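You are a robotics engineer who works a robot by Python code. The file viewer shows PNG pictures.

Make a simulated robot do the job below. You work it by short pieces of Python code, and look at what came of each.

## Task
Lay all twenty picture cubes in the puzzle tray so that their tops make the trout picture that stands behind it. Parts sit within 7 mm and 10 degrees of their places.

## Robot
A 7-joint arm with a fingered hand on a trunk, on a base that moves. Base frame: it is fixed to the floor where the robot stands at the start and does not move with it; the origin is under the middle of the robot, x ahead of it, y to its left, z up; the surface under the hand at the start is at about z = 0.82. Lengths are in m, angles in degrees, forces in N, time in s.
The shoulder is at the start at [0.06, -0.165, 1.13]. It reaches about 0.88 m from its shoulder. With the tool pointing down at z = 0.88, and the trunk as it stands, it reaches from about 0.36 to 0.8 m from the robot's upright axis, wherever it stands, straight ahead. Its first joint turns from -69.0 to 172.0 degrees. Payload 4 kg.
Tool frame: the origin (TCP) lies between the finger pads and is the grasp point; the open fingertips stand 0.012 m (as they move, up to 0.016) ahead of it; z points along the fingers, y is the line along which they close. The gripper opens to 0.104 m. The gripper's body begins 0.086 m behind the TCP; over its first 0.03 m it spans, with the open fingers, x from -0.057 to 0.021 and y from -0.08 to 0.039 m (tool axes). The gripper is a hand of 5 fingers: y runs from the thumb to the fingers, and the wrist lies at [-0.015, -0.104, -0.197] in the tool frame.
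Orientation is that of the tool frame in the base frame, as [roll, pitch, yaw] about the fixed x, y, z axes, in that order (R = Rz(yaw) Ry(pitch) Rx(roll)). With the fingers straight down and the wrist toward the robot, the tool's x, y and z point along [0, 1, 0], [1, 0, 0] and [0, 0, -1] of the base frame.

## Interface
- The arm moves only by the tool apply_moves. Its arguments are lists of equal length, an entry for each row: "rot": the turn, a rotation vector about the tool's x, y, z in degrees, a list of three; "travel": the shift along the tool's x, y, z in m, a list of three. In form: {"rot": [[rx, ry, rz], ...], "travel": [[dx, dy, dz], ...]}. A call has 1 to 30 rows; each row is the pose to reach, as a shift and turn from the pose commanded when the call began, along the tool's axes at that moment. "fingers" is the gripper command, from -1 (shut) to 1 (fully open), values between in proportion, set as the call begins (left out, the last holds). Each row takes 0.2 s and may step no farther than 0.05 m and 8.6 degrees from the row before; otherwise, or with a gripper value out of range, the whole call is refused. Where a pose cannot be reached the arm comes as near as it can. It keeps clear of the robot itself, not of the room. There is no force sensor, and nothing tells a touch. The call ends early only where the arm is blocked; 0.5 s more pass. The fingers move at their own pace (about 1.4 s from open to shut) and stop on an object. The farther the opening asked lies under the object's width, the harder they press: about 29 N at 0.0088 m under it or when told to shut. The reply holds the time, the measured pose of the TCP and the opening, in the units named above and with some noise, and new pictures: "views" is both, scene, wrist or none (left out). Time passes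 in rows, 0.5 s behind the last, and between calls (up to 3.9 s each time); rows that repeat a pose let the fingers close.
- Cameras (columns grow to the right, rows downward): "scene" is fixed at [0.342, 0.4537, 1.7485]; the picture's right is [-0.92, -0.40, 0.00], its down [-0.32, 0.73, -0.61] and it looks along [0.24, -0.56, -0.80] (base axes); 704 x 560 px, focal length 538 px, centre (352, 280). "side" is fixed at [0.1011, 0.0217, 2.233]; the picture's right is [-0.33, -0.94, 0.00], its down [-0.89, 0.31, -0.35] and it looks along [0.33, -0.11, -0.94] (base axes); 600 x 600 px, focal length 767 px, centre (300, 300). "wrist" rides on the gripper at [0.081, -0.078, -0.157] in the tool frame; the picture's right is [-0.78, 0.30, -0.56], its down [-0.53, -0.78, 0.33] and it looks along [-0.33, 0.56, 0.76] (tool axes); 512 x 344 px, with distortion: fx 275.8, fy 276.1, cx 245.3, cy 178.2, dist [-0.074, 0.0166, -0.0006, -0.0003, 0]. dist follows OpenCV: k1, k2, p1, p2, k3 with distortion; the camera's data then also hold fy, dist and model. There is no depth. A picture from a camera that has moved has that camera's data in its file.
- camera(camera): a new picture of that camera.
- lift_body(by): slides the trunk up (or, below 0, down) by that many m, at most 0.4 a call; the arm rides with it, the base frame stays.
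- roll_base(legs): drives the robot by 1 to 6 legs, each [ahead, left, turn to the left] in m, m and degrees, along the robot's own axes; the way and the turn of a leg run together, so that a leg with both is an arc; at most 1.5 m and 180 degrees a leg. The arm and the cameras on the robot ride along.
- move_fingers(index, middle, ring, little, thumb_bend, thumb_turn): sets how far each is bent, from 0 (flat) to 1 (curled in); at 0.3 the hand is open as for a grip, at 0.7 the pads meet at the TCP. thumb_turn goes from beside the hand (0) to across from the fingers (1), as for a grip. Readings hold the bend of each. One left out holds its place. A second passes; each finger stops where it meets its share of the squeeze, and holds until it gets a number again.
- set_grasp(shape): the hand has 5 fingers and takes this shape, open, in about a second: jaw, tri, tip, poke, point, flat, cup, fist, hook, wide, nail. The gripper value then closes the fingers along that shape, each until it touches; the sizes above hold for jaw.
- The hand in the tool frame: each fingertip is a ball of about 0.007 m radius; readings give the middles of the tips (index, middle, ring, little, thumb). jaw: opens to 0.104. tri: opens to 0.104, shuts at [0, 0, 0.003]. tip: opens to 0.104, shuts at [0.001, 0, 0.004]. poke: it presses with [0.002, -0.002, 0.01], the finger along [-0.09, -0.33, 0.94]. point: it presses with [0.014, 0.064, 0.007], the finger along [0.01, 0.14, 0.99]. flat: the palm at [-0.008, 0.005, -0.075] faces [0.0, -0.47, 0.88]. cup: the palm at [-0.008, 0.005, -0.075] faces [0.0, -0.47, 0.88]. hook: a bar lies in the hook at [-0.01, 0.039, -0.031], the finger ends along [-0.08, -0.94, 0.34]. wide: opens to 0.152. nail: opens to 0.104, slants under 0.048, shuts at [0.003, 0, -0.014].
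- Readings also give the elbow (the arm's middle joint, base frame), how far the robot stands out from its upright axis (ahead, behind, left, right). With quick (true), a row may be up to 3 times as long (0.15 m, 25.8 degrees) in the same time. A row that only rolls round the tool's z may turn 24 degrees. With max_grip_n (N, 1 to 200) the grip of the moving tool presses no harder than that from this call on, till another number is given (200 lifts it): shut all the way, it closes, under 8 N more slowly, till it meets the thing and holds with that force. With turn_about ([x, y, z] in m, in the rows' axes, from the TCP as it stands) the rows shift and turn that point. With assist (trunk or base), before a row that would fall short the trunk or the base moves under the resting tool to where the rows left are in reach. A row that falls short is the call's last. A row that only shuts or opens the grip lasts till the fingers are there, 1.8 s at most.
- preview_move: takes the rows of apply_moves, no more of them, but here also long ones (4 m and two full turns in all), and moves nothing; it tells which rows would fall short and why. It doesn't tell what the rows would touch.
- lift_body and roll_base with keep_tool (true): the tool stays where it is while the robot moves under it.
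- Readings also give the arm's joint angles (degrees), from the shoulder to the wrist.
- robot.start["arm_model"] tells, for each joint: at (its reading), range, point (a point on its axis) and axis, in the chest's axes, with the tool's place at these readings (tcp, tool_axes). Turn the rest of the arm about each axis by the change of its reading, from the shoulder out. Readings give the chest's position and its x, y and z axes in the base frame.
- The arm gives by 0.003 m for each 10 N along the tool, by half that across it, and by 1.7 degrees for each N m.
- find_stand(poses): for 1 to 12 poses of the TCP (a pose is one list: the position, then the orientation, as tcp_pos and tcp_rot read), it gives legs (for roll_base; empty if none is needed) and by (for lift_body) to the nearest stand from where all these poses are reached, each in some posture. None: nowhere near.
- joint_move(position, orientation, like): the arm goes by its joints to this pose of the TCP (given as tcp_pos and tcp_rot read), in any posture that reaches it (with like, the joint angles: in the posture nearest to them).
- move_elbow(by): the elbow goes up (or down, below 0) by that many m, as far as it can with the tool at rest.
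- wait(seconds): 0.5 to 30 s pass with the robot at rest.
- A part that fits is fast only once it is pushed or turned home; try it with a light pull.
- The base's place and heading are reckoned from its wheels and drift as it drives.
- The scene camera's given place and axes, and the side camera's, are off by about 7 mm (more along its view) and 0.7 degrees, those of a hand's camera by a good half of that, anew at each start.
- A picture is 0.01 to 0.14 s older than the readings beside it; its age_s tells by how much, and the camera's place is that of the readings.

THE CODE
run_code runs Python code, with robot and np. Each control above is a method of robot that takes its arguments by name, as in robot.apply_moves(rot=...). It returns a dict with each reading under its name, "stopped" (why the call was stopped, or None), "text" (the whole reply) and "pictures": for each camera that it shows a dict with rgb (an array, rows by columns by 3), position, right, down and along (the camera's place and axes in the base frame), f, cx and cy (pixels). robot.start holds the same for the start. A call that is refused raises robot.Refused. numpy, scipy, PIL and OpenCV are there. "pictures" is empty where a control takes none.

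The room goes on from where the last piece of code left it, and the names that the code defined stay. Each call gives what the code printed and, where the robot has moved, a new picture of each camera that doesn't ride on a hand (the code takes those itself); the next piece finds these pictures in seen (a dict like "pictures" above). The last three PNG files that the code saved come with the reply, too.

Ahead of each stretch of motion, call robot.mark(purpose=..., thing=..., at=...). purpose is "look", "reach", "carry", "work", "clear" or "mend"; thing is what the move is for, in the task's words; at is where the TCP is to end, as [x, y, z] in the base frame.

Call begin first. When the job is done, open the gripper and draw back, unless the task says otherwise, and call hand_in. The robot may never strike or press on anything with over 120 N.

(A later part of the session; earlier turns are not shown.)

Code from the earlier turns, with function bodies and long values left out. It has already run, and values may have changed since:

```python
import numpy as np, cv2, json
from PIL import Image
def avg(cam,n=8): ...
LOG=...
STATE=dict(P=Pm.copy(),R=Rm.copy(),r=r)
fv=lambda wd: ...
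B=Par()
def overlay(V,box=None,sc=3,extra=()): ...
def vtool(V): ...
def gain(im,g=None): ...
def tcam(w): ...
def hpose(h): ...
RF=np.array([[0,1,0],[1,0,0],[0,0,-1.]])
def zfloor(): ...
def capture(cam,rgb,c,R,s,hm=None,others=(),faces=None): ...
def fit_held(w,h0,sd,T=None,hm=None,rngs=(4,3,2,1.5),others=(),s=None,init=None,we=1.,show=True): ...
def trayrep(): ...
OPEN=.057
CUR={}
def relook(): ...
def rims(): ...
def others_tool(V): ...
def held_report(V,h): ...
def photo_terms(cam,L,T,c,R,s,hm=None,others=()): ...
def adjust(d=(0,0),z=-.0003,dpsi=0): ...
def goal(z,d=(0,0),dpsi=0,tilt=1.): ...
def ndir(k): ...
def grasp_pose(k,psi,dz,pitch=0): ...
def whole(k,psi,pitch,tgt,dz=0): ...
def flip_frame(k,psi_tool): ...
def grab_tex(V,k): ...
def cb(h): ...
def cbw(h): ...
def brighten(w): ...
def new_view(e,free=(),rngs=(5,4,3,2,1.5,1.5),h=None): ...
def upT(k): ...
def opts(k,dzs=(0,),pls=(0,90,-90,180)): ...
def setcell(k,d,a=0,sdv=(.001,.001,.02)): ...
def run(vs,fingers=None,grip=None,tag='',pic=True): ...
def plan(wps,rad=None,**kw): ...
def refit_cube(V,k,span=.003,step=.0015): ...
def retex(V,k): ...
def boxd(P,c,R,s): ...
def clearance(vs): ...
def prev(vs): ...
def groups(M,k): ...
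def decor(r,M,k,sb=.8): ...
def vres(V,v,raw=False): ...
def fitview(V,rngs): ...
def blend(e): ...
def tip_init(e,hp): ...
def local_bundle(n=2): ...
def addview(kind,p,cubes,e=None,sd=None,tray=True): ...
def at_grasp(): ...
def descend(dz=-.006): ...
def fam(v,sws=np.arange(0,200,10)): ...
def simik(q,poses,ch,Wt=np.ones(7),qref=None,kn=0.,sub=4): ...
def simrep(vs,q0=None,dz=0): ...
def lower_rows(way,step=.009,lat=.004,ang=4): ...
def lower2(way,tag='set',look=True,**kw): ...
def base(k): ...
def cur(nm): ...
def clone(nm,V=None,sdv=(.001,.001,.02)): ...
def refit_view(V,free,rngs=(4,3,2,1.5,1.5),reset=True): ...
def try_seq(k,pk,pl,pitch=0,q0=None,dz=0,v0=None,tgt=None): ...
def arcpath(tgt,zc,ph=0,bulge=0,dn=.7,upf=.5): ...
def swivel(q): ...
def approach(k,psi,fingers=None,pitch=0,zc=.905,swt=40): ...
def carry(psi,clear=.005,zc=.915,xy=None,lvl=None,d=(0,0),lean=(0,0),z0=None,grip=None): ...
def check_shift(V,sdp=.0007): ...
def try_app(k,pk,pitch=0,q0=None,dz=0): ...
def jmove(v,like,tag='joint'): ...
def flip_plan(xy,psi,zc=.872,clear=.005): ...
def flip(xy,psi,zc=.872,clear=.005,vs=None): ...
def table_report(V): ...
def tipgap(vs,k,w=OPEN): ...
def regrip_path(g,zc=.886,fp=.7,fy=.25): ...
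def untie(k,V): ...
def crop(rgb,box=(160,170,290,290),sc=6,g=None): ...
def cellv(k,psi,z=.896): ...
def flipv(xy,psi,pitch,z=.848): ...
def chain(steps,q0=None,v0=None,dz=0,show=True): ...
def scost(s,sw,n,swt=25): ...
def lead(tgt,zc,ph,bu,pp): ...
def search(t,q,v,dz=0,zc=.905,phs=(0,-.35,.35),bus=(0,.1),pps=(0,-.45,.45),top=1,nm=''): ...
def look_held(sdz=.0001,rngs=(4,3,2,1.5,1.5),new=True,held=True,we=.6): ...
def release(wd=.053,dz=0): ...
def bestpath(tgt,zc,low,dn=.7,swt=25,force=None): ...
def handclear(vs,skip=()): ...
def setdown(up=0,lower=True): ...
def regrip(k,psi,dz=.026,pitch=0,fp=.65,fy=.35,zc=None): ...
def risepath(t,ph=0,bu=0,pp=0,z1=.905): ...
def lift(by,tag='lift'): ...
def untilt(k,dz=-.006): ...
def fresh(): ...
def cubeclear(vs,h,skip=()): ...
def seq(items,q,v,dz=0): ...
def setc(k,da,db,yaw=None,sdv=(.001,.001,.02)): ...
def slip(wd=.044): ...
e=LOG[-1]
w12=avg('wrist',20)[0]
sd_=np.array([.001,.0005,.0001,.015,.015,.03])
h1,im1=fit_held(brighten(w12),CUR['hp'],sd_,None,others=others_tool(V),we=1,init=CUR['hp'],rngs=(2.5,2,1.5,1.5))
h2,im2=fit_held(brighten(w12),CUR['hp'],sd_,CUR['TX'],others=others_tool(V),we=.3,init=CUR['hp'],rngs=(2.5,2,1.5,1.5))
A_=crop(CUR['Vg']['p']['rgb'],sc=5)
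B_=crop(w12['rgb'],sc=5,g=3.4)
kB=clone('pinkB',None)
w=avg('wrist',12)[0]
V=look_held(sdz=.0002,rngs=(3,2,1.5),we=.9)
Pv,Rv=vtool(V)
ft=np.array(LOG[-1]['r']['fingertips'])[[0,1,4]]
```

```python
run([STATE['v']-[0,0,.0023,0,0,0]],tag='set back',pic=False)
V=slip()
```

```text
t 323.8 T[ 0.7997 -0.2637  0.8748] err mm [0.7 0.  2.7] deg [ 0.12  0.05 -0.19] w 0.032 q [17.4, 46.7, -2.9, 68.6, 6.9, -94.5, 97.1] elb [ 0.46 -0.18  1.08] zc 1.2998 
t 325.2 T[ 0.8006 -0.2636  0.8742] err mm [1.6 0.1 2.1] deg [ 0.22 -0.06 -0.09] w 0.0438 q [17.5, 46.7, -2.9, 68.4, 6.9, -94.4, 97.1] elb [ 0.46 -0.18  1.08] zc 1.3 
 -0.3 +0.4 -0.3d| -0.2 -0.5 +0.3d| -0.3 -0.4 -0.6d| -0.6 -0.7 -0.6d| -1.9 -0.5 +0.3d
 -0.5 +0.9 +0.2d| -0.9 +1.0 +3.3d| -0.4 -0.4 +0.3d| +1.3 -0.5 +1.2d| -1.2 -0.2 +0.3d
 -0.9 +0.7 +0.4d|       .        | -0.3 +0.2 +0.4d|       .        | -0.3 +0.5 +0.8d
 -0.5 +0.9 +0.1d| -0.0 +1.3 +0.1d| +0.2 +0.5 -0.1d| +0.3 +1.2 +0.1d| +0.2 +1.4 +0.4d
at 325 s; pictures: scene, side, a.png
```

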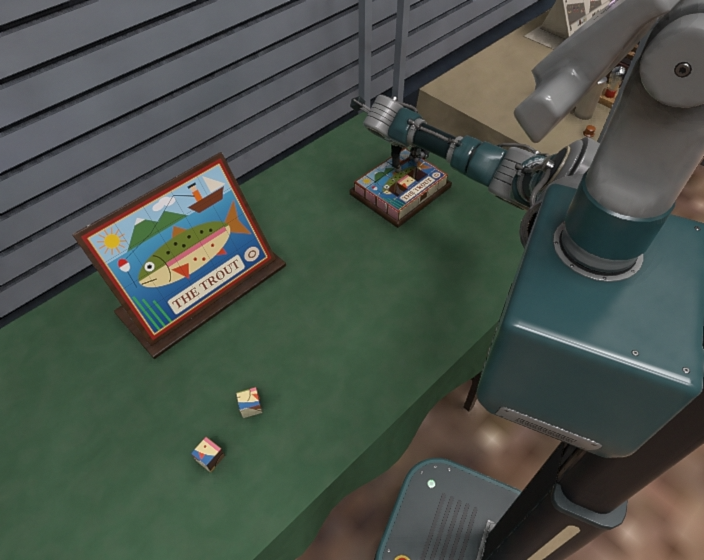

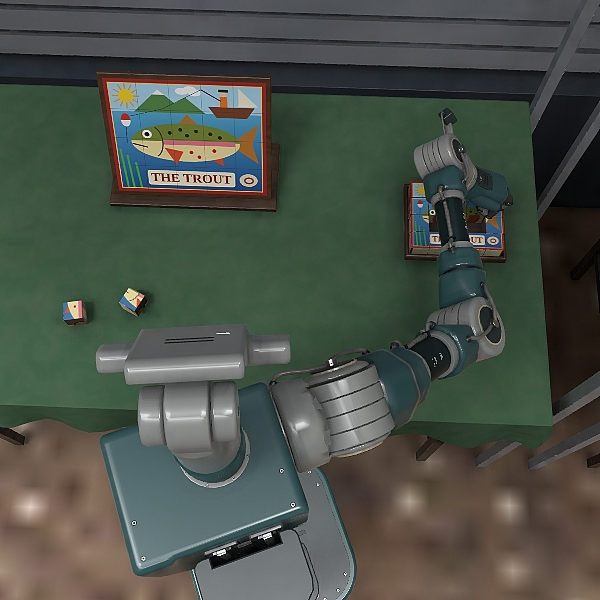

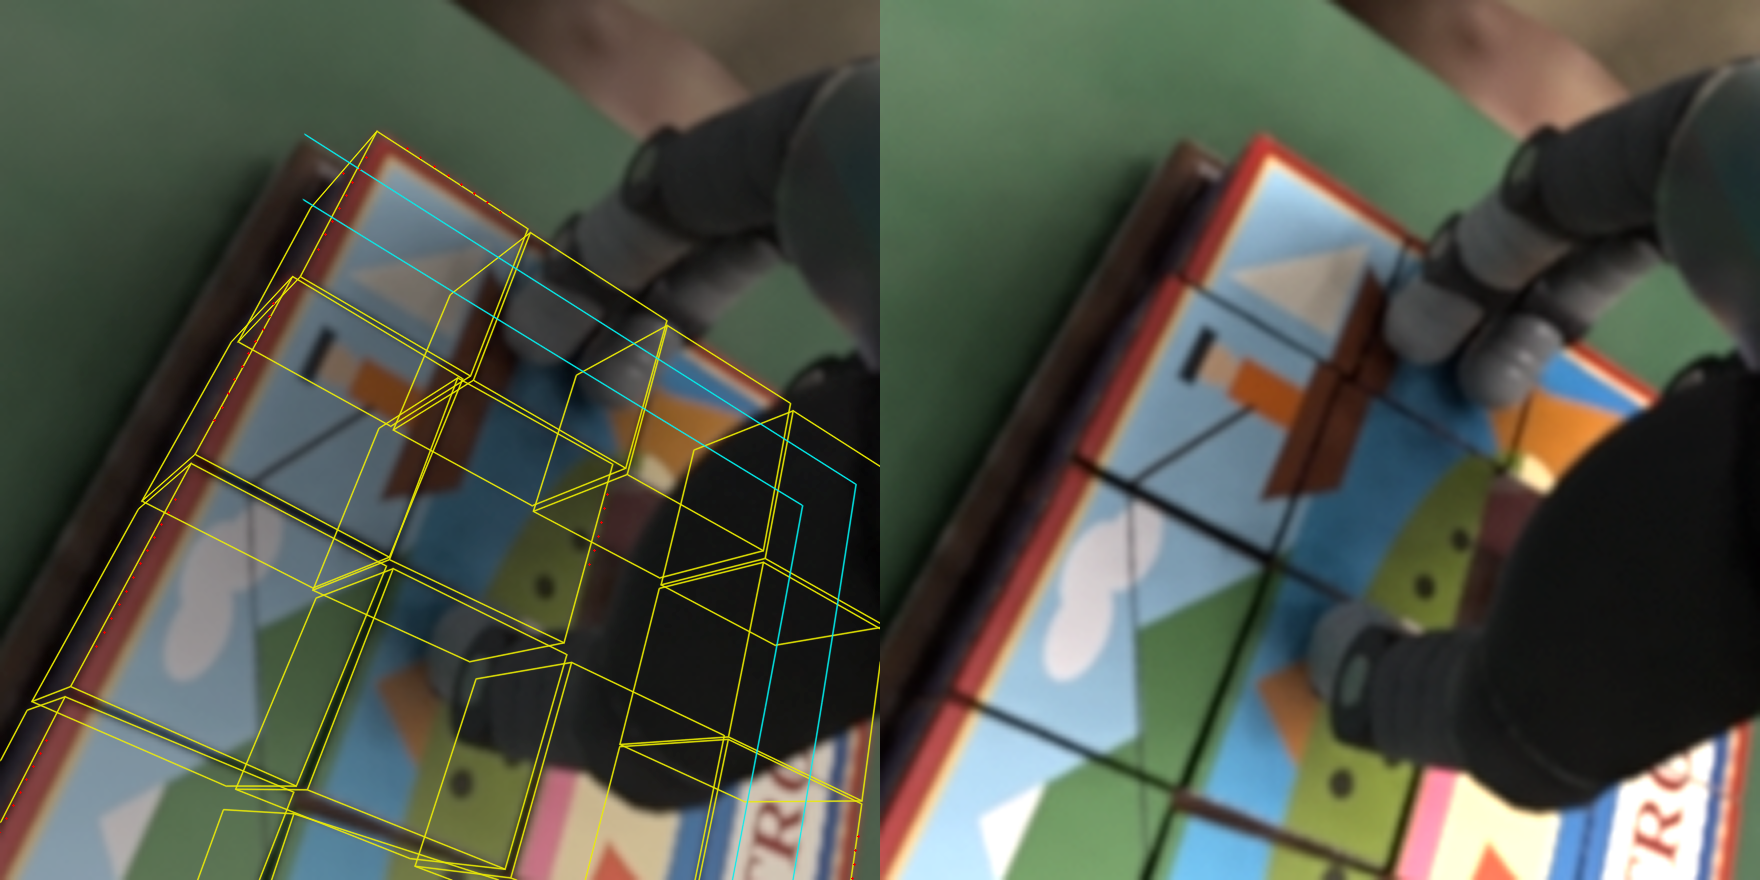

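```python
V=approach('gill',63,fingers=fv(OPEN),swt=-10,zc=.905)
descend(-.0017)
Image.fromarray(gain(overlay(CUR['Vg'],(110,130,330,310),5))).save('b.png')
```

```text
clearance {'picture': 0.123, 'foot': 0.104, 'pole': 0.341, 'cubes': 0.034}
path (0, 0, 0) 21 rows {'q': [30, 19, -60, 98, 24, -62, 20], 'margin': 17, 'step': 10.1, 'q2max': 49, 'q6max': -62, 'elbz': 1.02, 'pole': 0.23} swivel 44 every row is in reach
t 329.9 T[0.5822 0.4008 0.8864] err mm [ 0.8 -0.2 -0.1] deg [ 0.4 -0.1 -0. ] w 0.056 q [32.4, 19.6, -58.2, 103.3, 25.5, -68.4, 20.7] elb [ 0.49 -0.01  1.03] zc 1.2987 
cube moved by [ 0.2 -0.  -1. ] quality (50, 0.21) view [ 0.3 -0.7  1.1  0.7  0.3 -0.2]
t 330.8 T[0.5806 0.3997 0.8518] err mm [ 0.1  0.4 -0.8] deg [ 0.2  -0.1   0.03] w 0.056 q [29.6, 19.2, -59.0, 99.5, 22.7, -63.6, 20.9] elb [ 0.48 -0.01  1.02] zc 1.2987 
in tool [-0.9  0.5 15.3] [-0.2 -0.  -1. ] (56, 0.17) {'+z': 630, '+y': 543, '-x': 513}
at 331 s; pictures: scene, side, a.png, b.png
```

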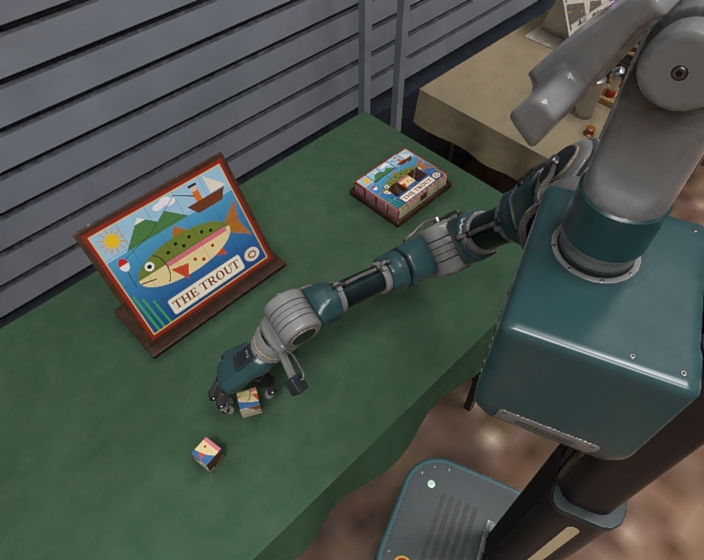

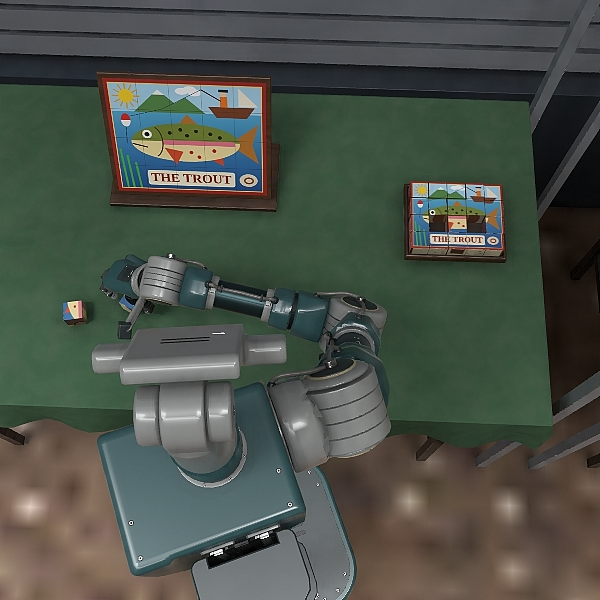

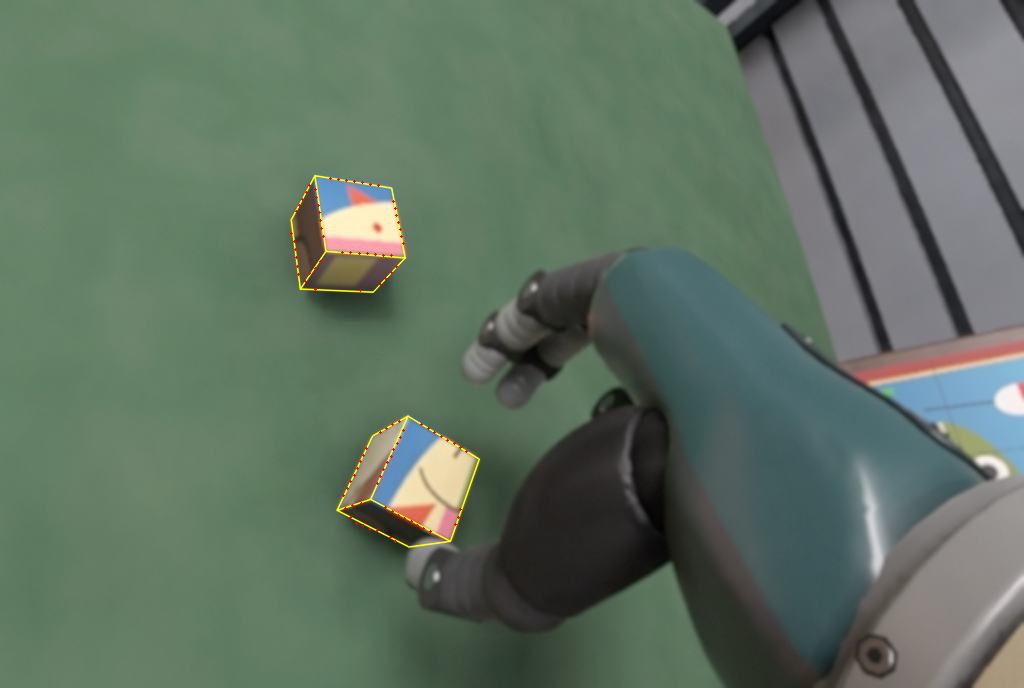

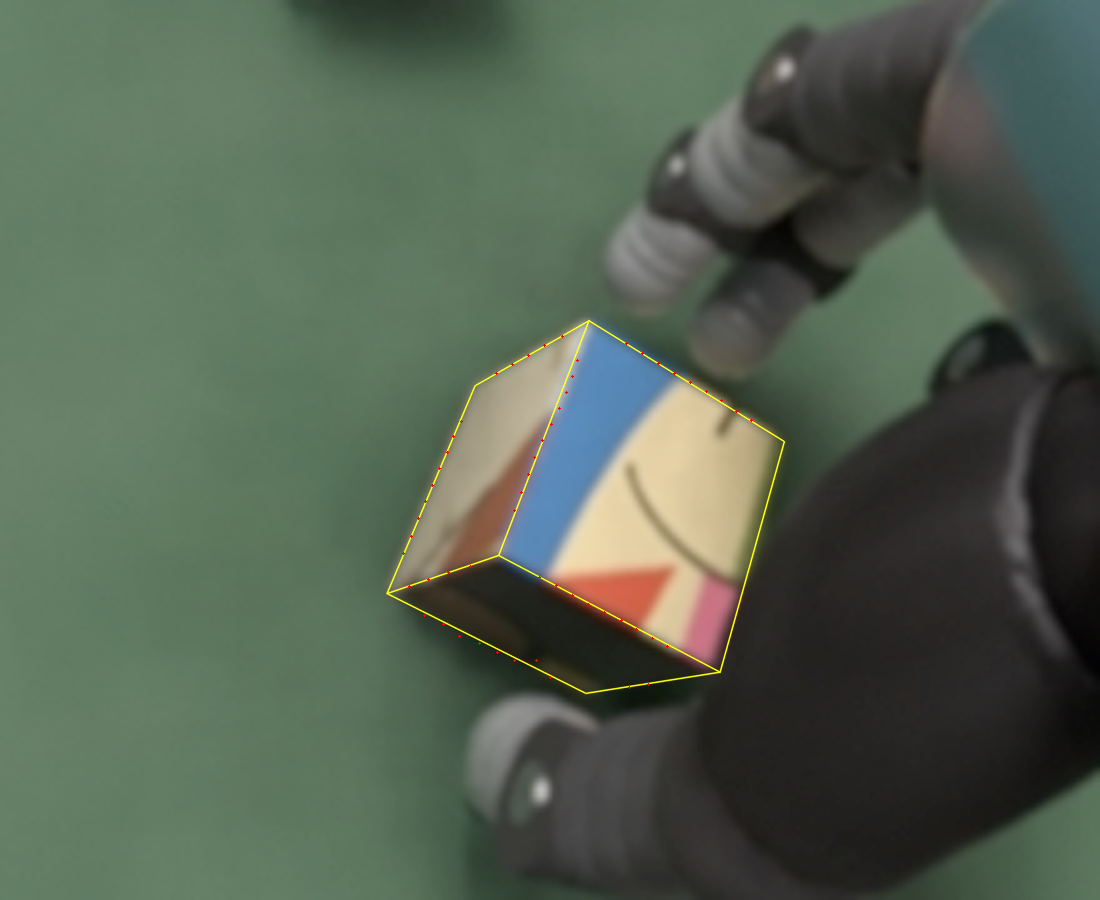

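```python
V=carry(90,d=(-2.3,-.5),lean=(8,4),zc=.918,clear=.004); check_shift(V); trayrep(); Image.fromarray(gain(overlay(V,sc=2))).save('b.png')
w=avg('wrist',16)[0]; LOG[-1]['w']=w; Image.fromarray(crop(w['rgb'],(110,120,310,330),5)).save('c.png')
```

```text
clearance {'picture': 0.135, 'foot': 0.115, 'pole': 0.261, 'cubes': 0.038}
path (0, 0, 0) 17 rows {'q': [25, 64, -32, 45, 113, -79, -108], 'margin': 26, 'step': 12.4, 'q2max': 73, 'q6max': -52, 'elbz': 1.03, 'pole': 0.19} swivel 85 every row is in reach
t 335.5 T[ 0.7607 -0.1876  0.8998] err mm [-1.5 -0.3 -0. ] deg [-0.22  0.15 -0.06] w 0.0349 q [34.8, 64.8, -36.5, 47.0, 106.3, -87.9, -96.3] elb [ 0.49 -0.23  1.18] zc 1.2984 
held mm [-1.63 -0.79 15.33] deg [ 0.49 -1.59  1.48] bottom [-2.12 -0.95 33.05] sd [0.08 0.1  0.1 ] [0.25 0.19 0.11] n 42 res 0.25 0.22
  tips [[8.0, 23.9, 4.8], [-9.4, 24.1, 3.7], [-0.1, -23.8, 1.3]] mid 0.1 prior [-0.9 -0.1 15.3]
  -> bottom off cell [-1.58 -1.73] height 41.4 yaw -1.71 lean [6.7 4.1] view [0.1 1.3 0.4 4.9 0.1 1. ]
shifts {'dorsal2@': [0.7, -0.0, -0.0], 'THE2@': [0.5, -0.0, -0.1], 'OUT@': [0.4, -0.0, 0.1], 'reed@': [0.6, -0.0, -0.1], 'TR@': [0.2, 0.0, 0.2], 'mouth@': [-0.4, 0.0, 0.2], 'cloud4@': [0.8, 0.2, 0.0], 'tan2@': [0.6, -0.3, 1.0], 'back@': [1.0, -0.2, -0.2]} view [0.5 0.5 0.4 0.4 0.2 0.6]
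 -0.3 +0.4 -0.3d| -0.2 -0.5 +0.3d| -0.3 -0.4 -0.6d| -0.6 -0.7 -0.6d| -1.9 -0.5 +0.3d
 -0.5 +0.9 +0.2d| -0.9 +1.0 +3.3d| -0.4 -0.4 +0.3d| +1.3 -0.5 +1.2d| -1.2 -0.2 +0.3d
 -0.9 +0.7 +0.4d|       .        | -0.3 +0.2 +0.4d|       .        | -0.3 +0.5 +0.8d
 -0.5 +0.9 +0.1d| -0.0 +1.3 +0.1d| +0.2 +0.5 -0.1d| +0.3 +1.2 +0.1d| +0.2 +1.4 +0.4d
at 335 s; pictures: scene, side, a.png, b.png, c.png
```

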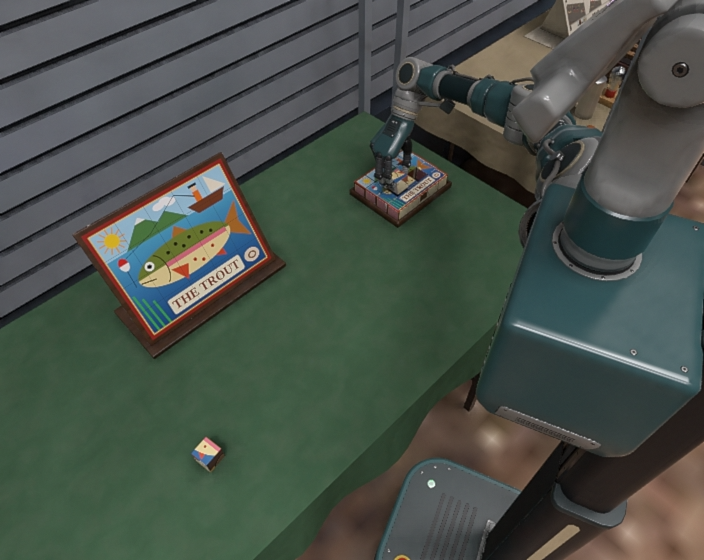

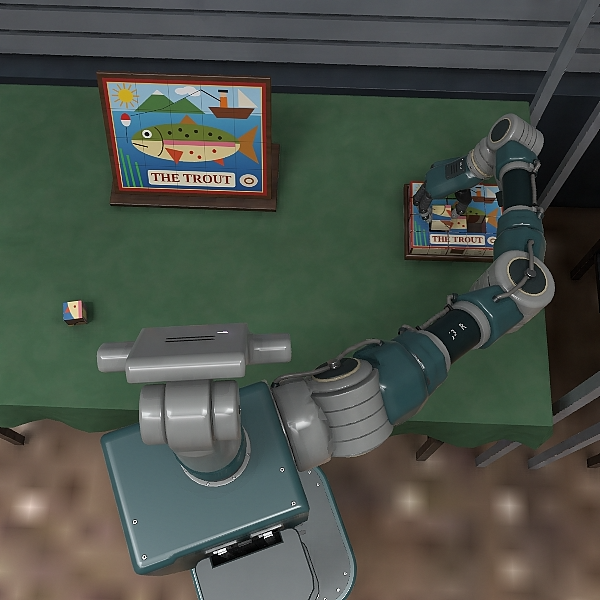

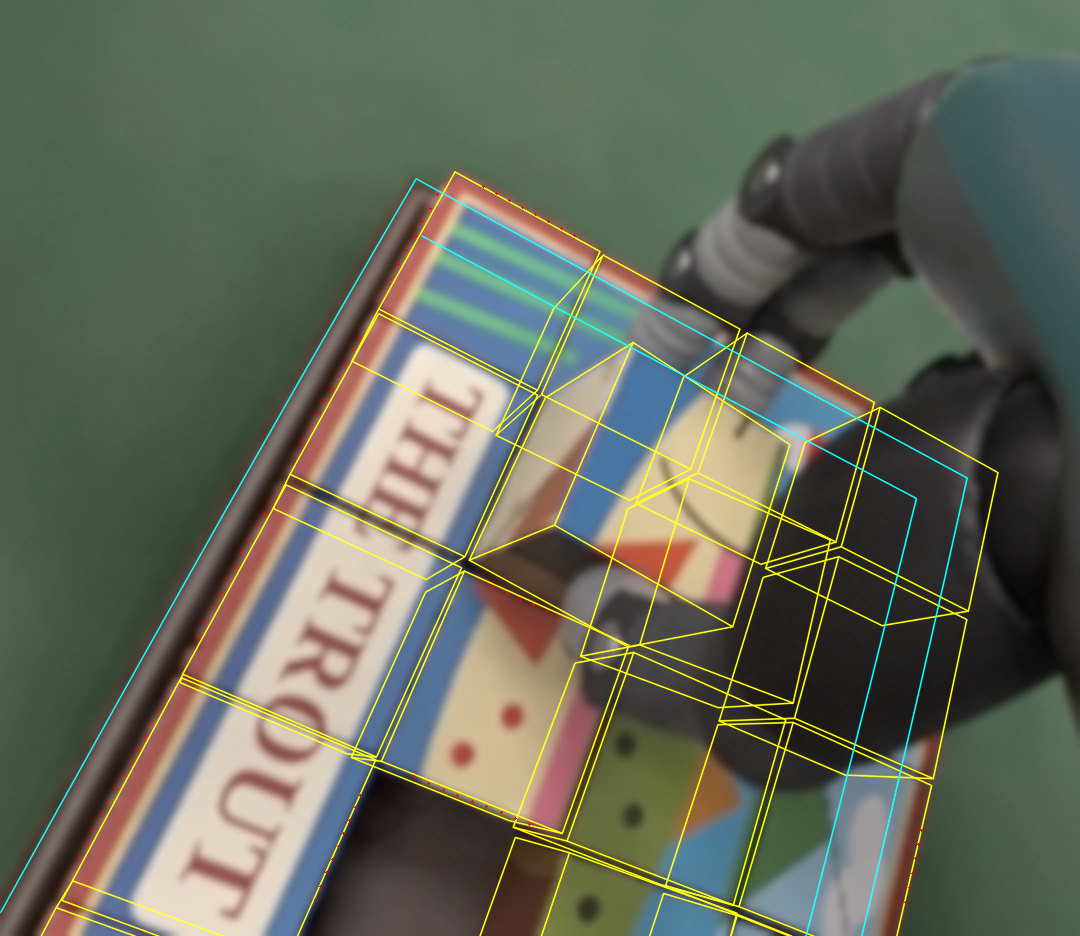

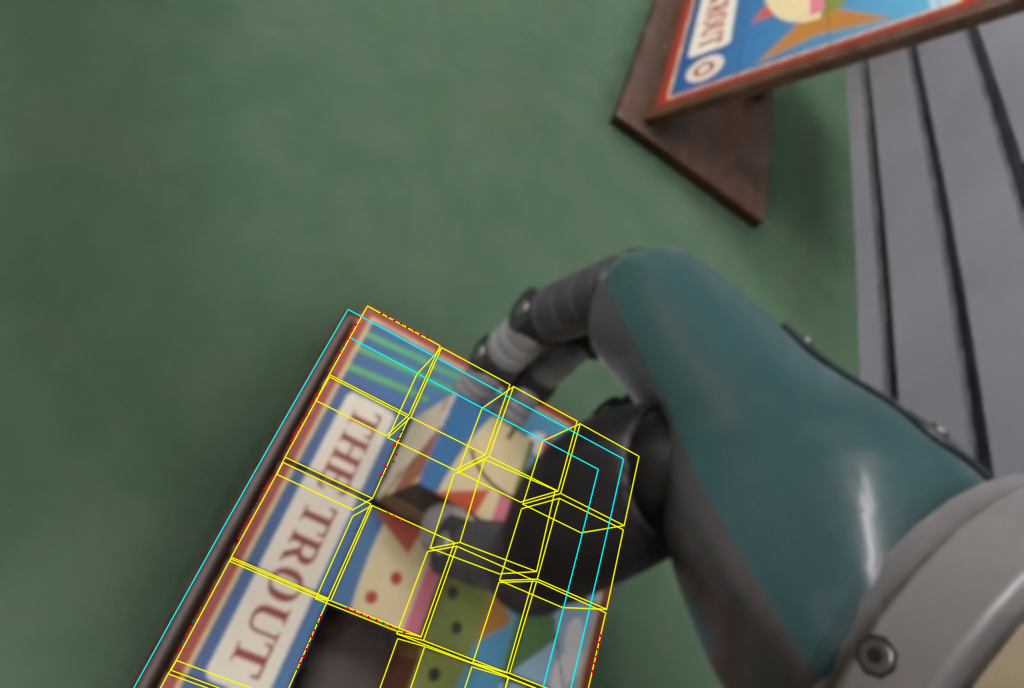

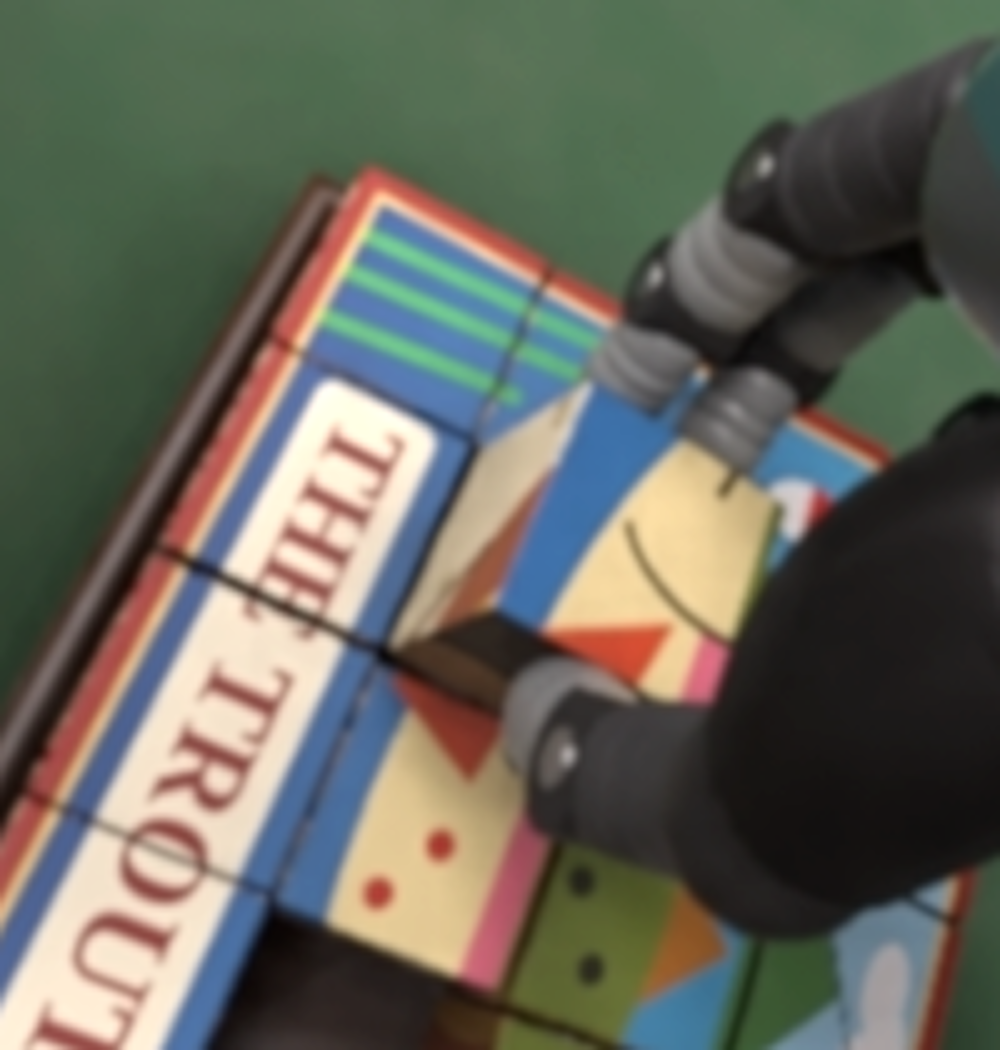

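```python
lower2([(40.5,-2.3,-.8,7.5,4),(37.3,-2.3,-.8,7.5,4),(37.0,-1.6,1.5,7.5,4),(35.4,-1.2,1.4,7.5,2.5),(35.2,1.4,1.0,7,1.5),(32.5,1.4,.7,3.5,.5),(28,1.0,.5,0,0)],tag='enter',look=False,step=.004,lat=.0022,ang=2.5)
ke=clone('eye',None); setc(ke,.2,1.0,1.0)
V=look_held(sdz=.0001,rngs=(3,2,1.5)); check_shift(V)
w=avg('wrist',12)[0]; Image.fromarray(crop(w['rgb'],(110,120,310,330),5)).save('b.png')
```

```text
11 rows {'q': [28, 65, -32, 47, 112, -83, -105], 'margin': 23, 'step': 5.0, 'q2max': 65, 'q6max': -83, 'elbz': 1.17, 'pole': 0.22}
t 338.0 T[ 0.761  -0.1871  0.8869] err mm [0.2 0.4 0.3] deg [-0.02  0.19  0.05] w 0.032 q [27.6, 65.9, -31.8, 49.0, 111.6, -83.0, -103.9] elb [ 0.48 -0.24  1.18] zc 1.2984 
held mm [-1.1  -1.16 15.37] deg [ 0.58 -0.19  1.08] bottom [-1.16 -1.34 33.09] sd [0.1  0.12 0.12] [0.29 0.22 0.11] n 28 res 0.28 0.25
  tips [[8.7, 24.4, 3.8], [-9.4, 24.1, 3.7], [0.3, -24.4, 3.0]] mid -0.08 prior [-0.9 -0.3 15.3]
  -> bottom off cell [0.62 0.13] height 27.5 yaw 0.15 lean [1.6 0.3] view [-0.4  1.   0.4  3.8 -1.4  4.9]
shifts {'dorsal2@': [0.5, 0.1, 0.2], 'THE2@': [0.1, -0.0, -0.0], 'OUT@': [0.1, -0.1, -0.0], 'reed@': [0.1, 0.0, 0.1], 'TR@': [-0.1, -0.0, 0.4], 'mouth@': [-1.9, 0.4, 1.0], 'cloud4@': [0.7, 0.3, 0.1], 'tan2@': [0.3, -0.2, 1.1], 'back@': [0.6, -0.1, -0.1]} view [-0.6  0.3  0.1  0.9 -0.3  2.9]
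at 338 s; pictures: scene, side, a.png, b.png
```

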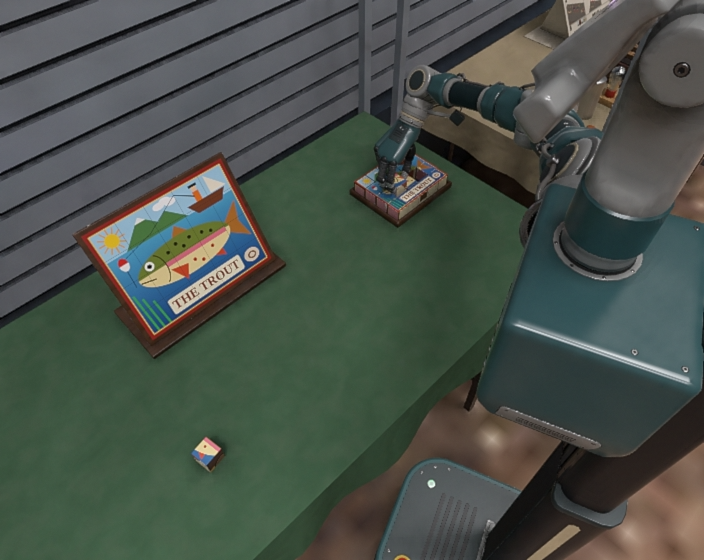

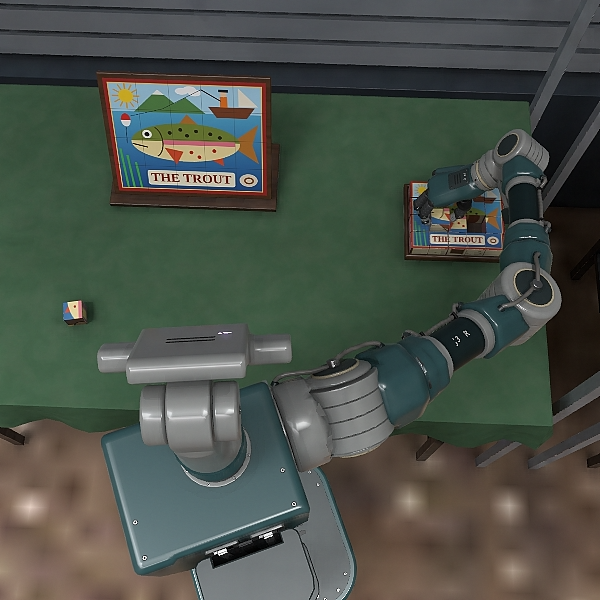

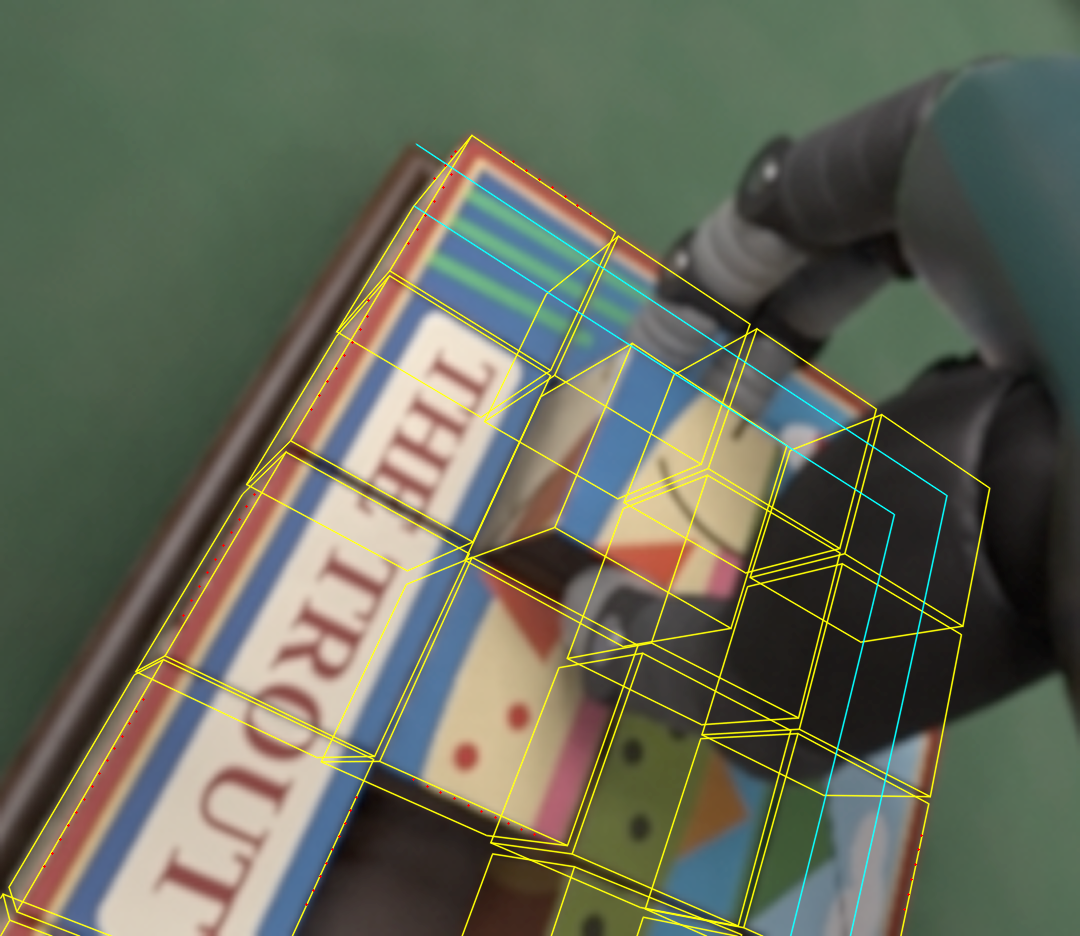

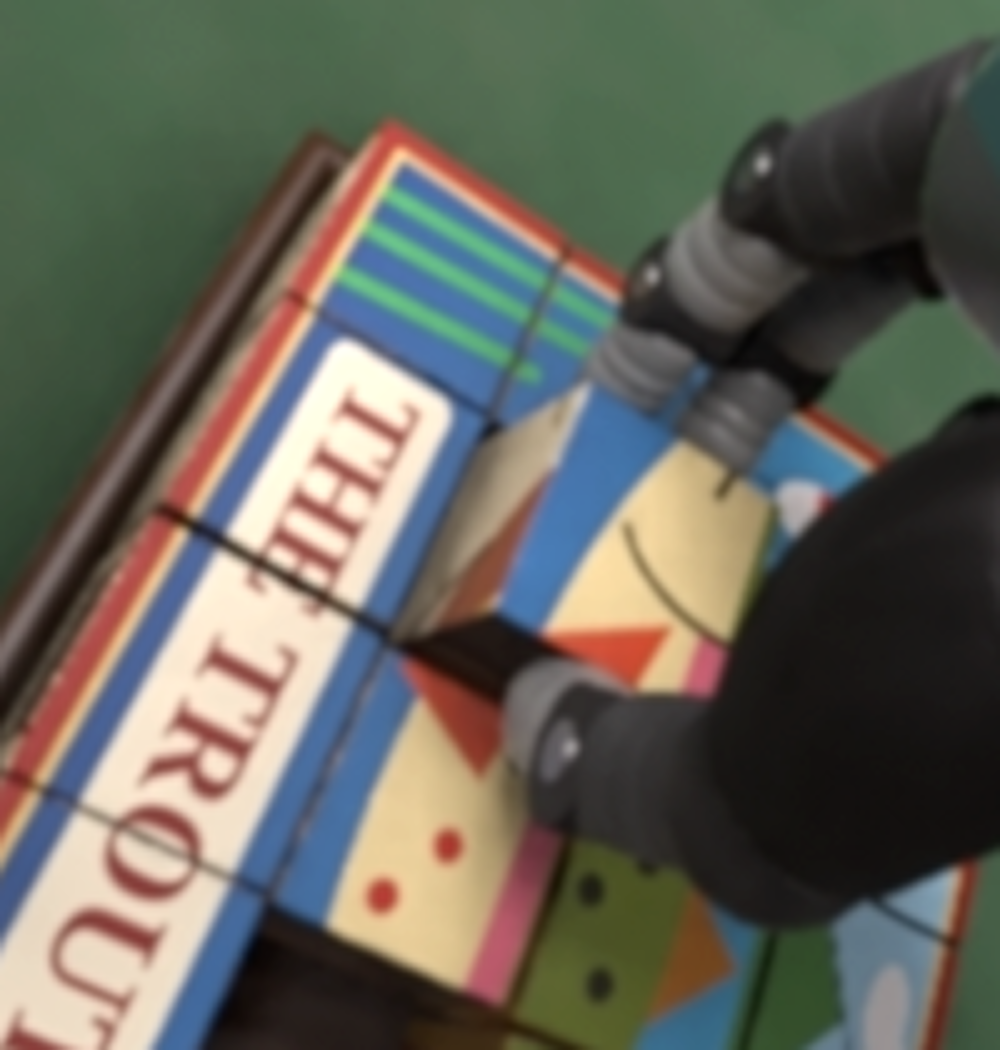

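```python
lower2([(20,.5,.5),(14.3,.3,.5)],look=False,step=.006,lat=.002)
V=look_held(sdz=.0002,rngs=(3,2,1.5))
```

```text
3 rows {'q': [26, 65, -31, 47, 113, -81, -107], 'margin': 33, 'step': 1.7, 'q2max': 65, 'q6max': -81, 'elbz': 1.17, 'pole': 0.21}
t 338.9 T[ 0.7607 -0.1876  0.8747] err mm [ 1.  -0.3  1.3] deg [-0.12 -0.02 -0.19] w 0.032 q [25.0, 65.7, -30.7, 49.3, 112.8, -80.6, -106.1] elb [ 0.47 -0.24  1.17] zc 1.2985 
held mm [-1.18 -1.02 15.4 ] deg [ 0.24 -0.31  1.07] bottom [-1.27 -1.1  33.12] sd [0.14 0.14 0.19] [0.31 0.25 0.11] n 26 res 0.34 0.29
  tips [[8.7, 24.4, 3.8], [-9.4, 24.1, 3.7], [0.3, -24.4, 3.0]] mid -0.08 prior [-0.9 -0.3 15.3]
  -> bottom off cell [0.7  0.62] height 18.2 yaw 0.29 lean [-0.3 -0.3] view [ 1.7 -0.3 -1.7  2.7 -4.2  2.9]
at 339 s; pictures: scene, side, a.png
```

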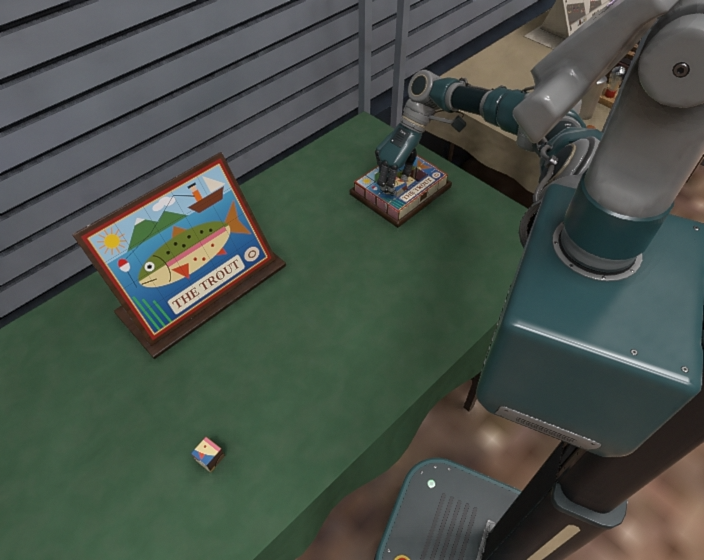

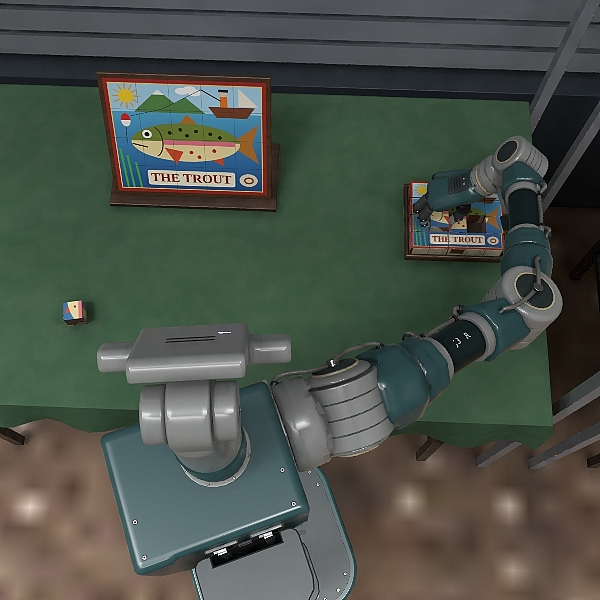

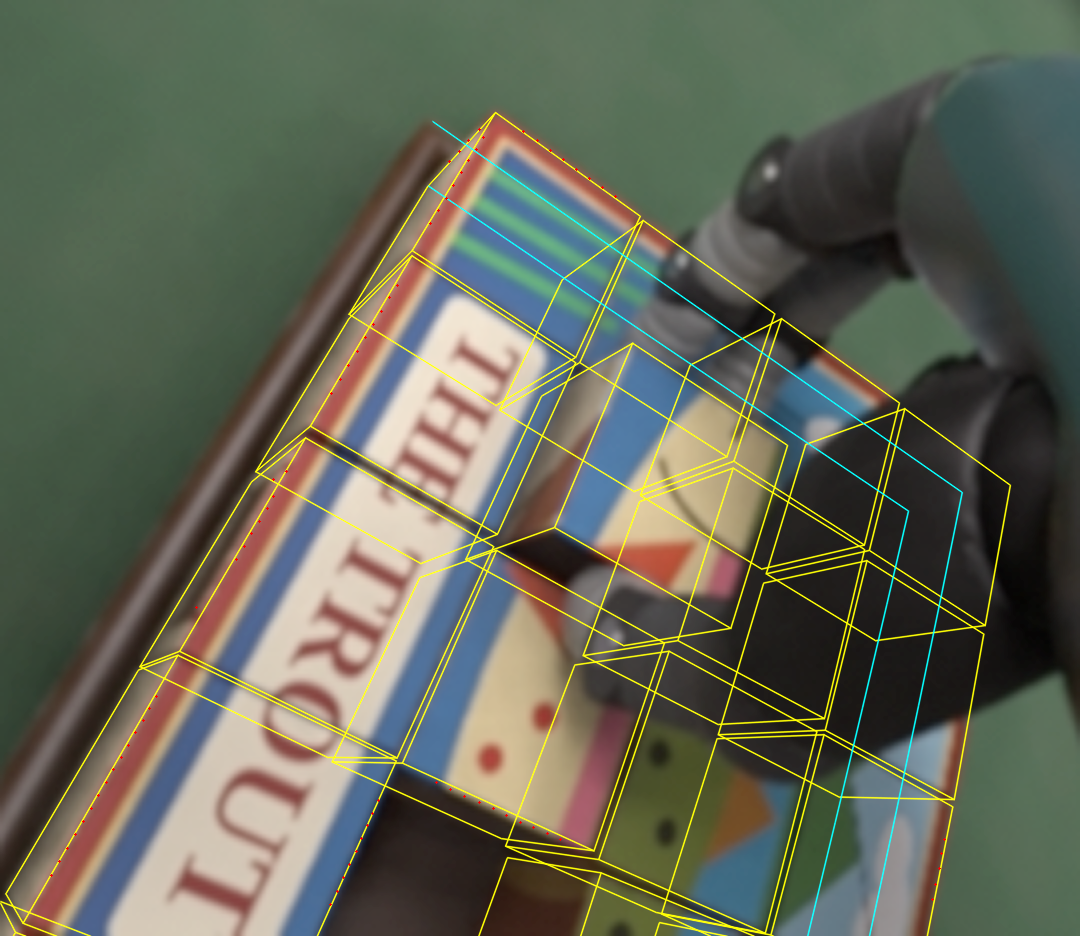

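```python
for L in LOG[-45:]:
    if L['tag'].startswith(('set','open')):
        print(L['tag'], np.round(L['r']['tcp_pos'],4), np.round(L['v'][:3],4))
print(zfloor())
V=look_held(sdz=.0002,rngs=(2,1.5,1.5))
```

```text
set purple2 [ 0.6632 -0.5822  0.8548] [ 0.6635 -0.5819  0.8548]
open purple2 [ 0.663  -0.582   0.8545] [ 0.6635 -0.5819  0.8548]
open tan [ 0.5482 -0.2841  0.8416] [ 0.5483 -0.2837  0.8409]
set tan2 [ 0.6253 -0.4879  0.8536] [ 0.6254 -0.4896  0.8547]
open tan2 [ 0.6251 -0.488   0.8536] [ 0.6254 -0.4896  0.8547]
open pinkD [ 0.7061 -0.2939  0.8434] [ 0.7068 -0.2935  0.8428]
set pinkD2 [ 0.6804 -0.5501  0.8554] [ 0.6808 -0.5508  0.856 ]
open pinkD2 [ 0.6799 -0.5501  0.8553] [ 0.6808 -0.5508  0.856 ]
set mount [ 0.7079 -0.4807  0.8541] [ 0.7077 -0.4814  0.8554]
open mount [ 0.707  -0.482   0.8557] [ 0.7077 -0.4814  0.8554]
set eye [ 0.6743 -0.4688  0.8745] [ 0.6734 -0.4695  0.8729]
open eye [ 0.6738 -0.4686  0.8743] [ 0.6734 -0.4695  0.8729]
set back [ 0.6469 -0.5383  0.875 ] [ 0.6467 -0.5382  0.8744]
set back [ 0.6474 -0.5384  0.8748] [ 0.6467 -0.5382  0.8721]
open back [ 0.6483 -0.5387  0.8742] [ 0.6467 -0.5382  0.8721]
set gill [ 0.639  -0.4533  0.8747] [ 0.6381 -0.4527  0.8734]
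0.8251110021054668
held mm [-1.18 -1.02 15.4 ] deg [ 0.24 -0.31  1.07] bottom [-1.27 -1.1  33.12] sd [0.14 0.14 0.19] [0.31 0.25 0.11] n 26 res 0.34 0.29
  tips [[8.7, 24.4, 3.8], [-9.4, 24.1, 3.7], [0.3, -24.4, 3.0]] mid -0.08 prior [-0.9 -0.3 15.3]
  -> bottom off cell [0.77 0.67] height 18.2 yaw 0.29 lean [-0.4 -0.3] view [ 1.2 -0.4 -1.7  2.5 -1.8  1.5]
at 339 s; pictures: a.png
```

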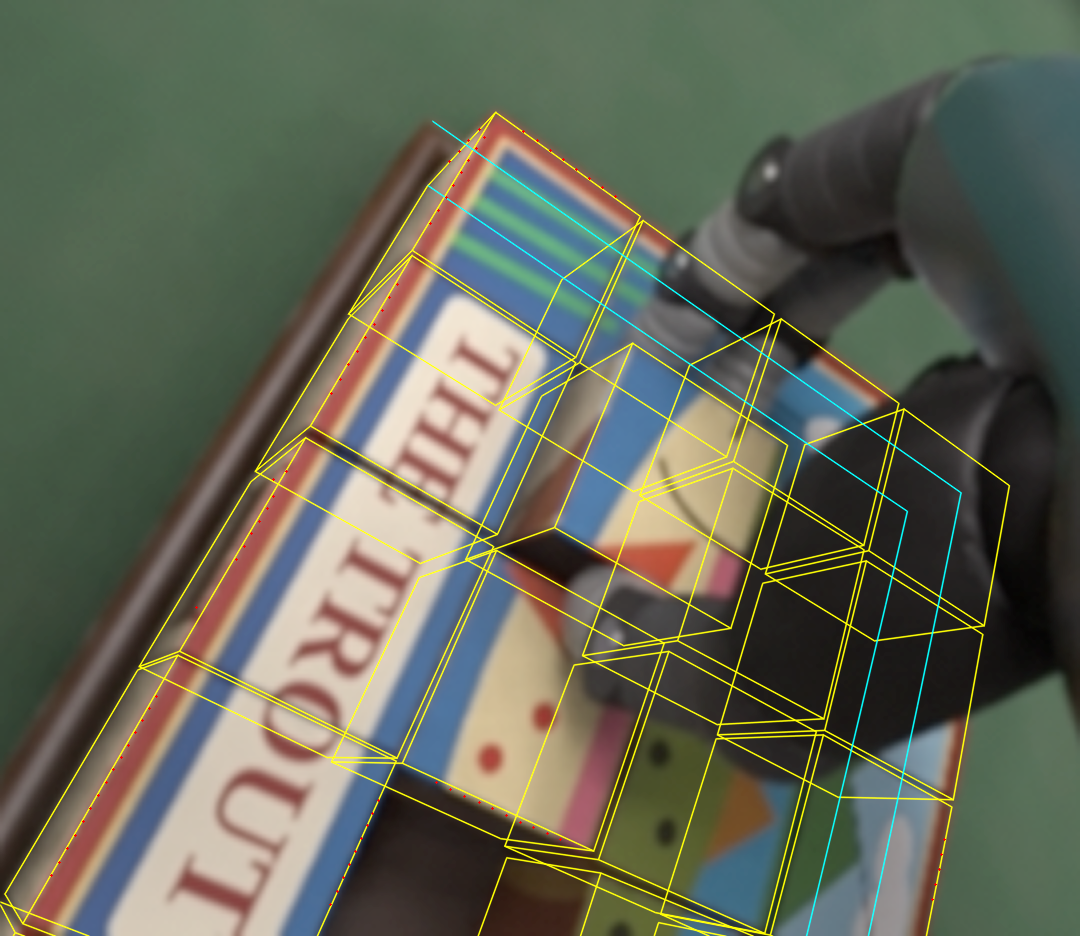

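```python
V=slip()
```

```text
t 340.2 T[ 0.7604 -0.1876  0.8743] err mm [ 0.7 -0.3  0.9] deg [-0.02 -0.02 -0.19] w 0.045 q [25.0, 65.6, -30.8, 49.2, 112.7, -80.6, -106.1] elb [ 0.47 -0.24  1.17] zc 1.2984 
 -0.3 +0.4 -0.3d| -0.2 -0.5 +0.3d| -0.3 -0.4 -0.6d| -0.6 -0.7 -0.6d| -1.9 -0.5 +0.3d
 -0.5 +0.9 +0.2d| +0.2 +1.0 +1.0d| -0.4 -0.4 +0.3d| +1.3 -0.5 +1.2d| -1.2 -0.2 +0.3d
 -0.9 +0.7 +0.4d| -1.0 -0.5 -0.3d| -0.3 +0.2 +0.4d|       .        | -0.3 +0.5 +0.8d
 -0.5 +0.9 +0.1d| -0.0 +1.3 +0.1d| +0.2 +0.5 -0.1d| +0.3 +1.2 +0.1d| +0.2 +1.4 +0.4d
at 340 s; pictures: scene, side, a.png
```

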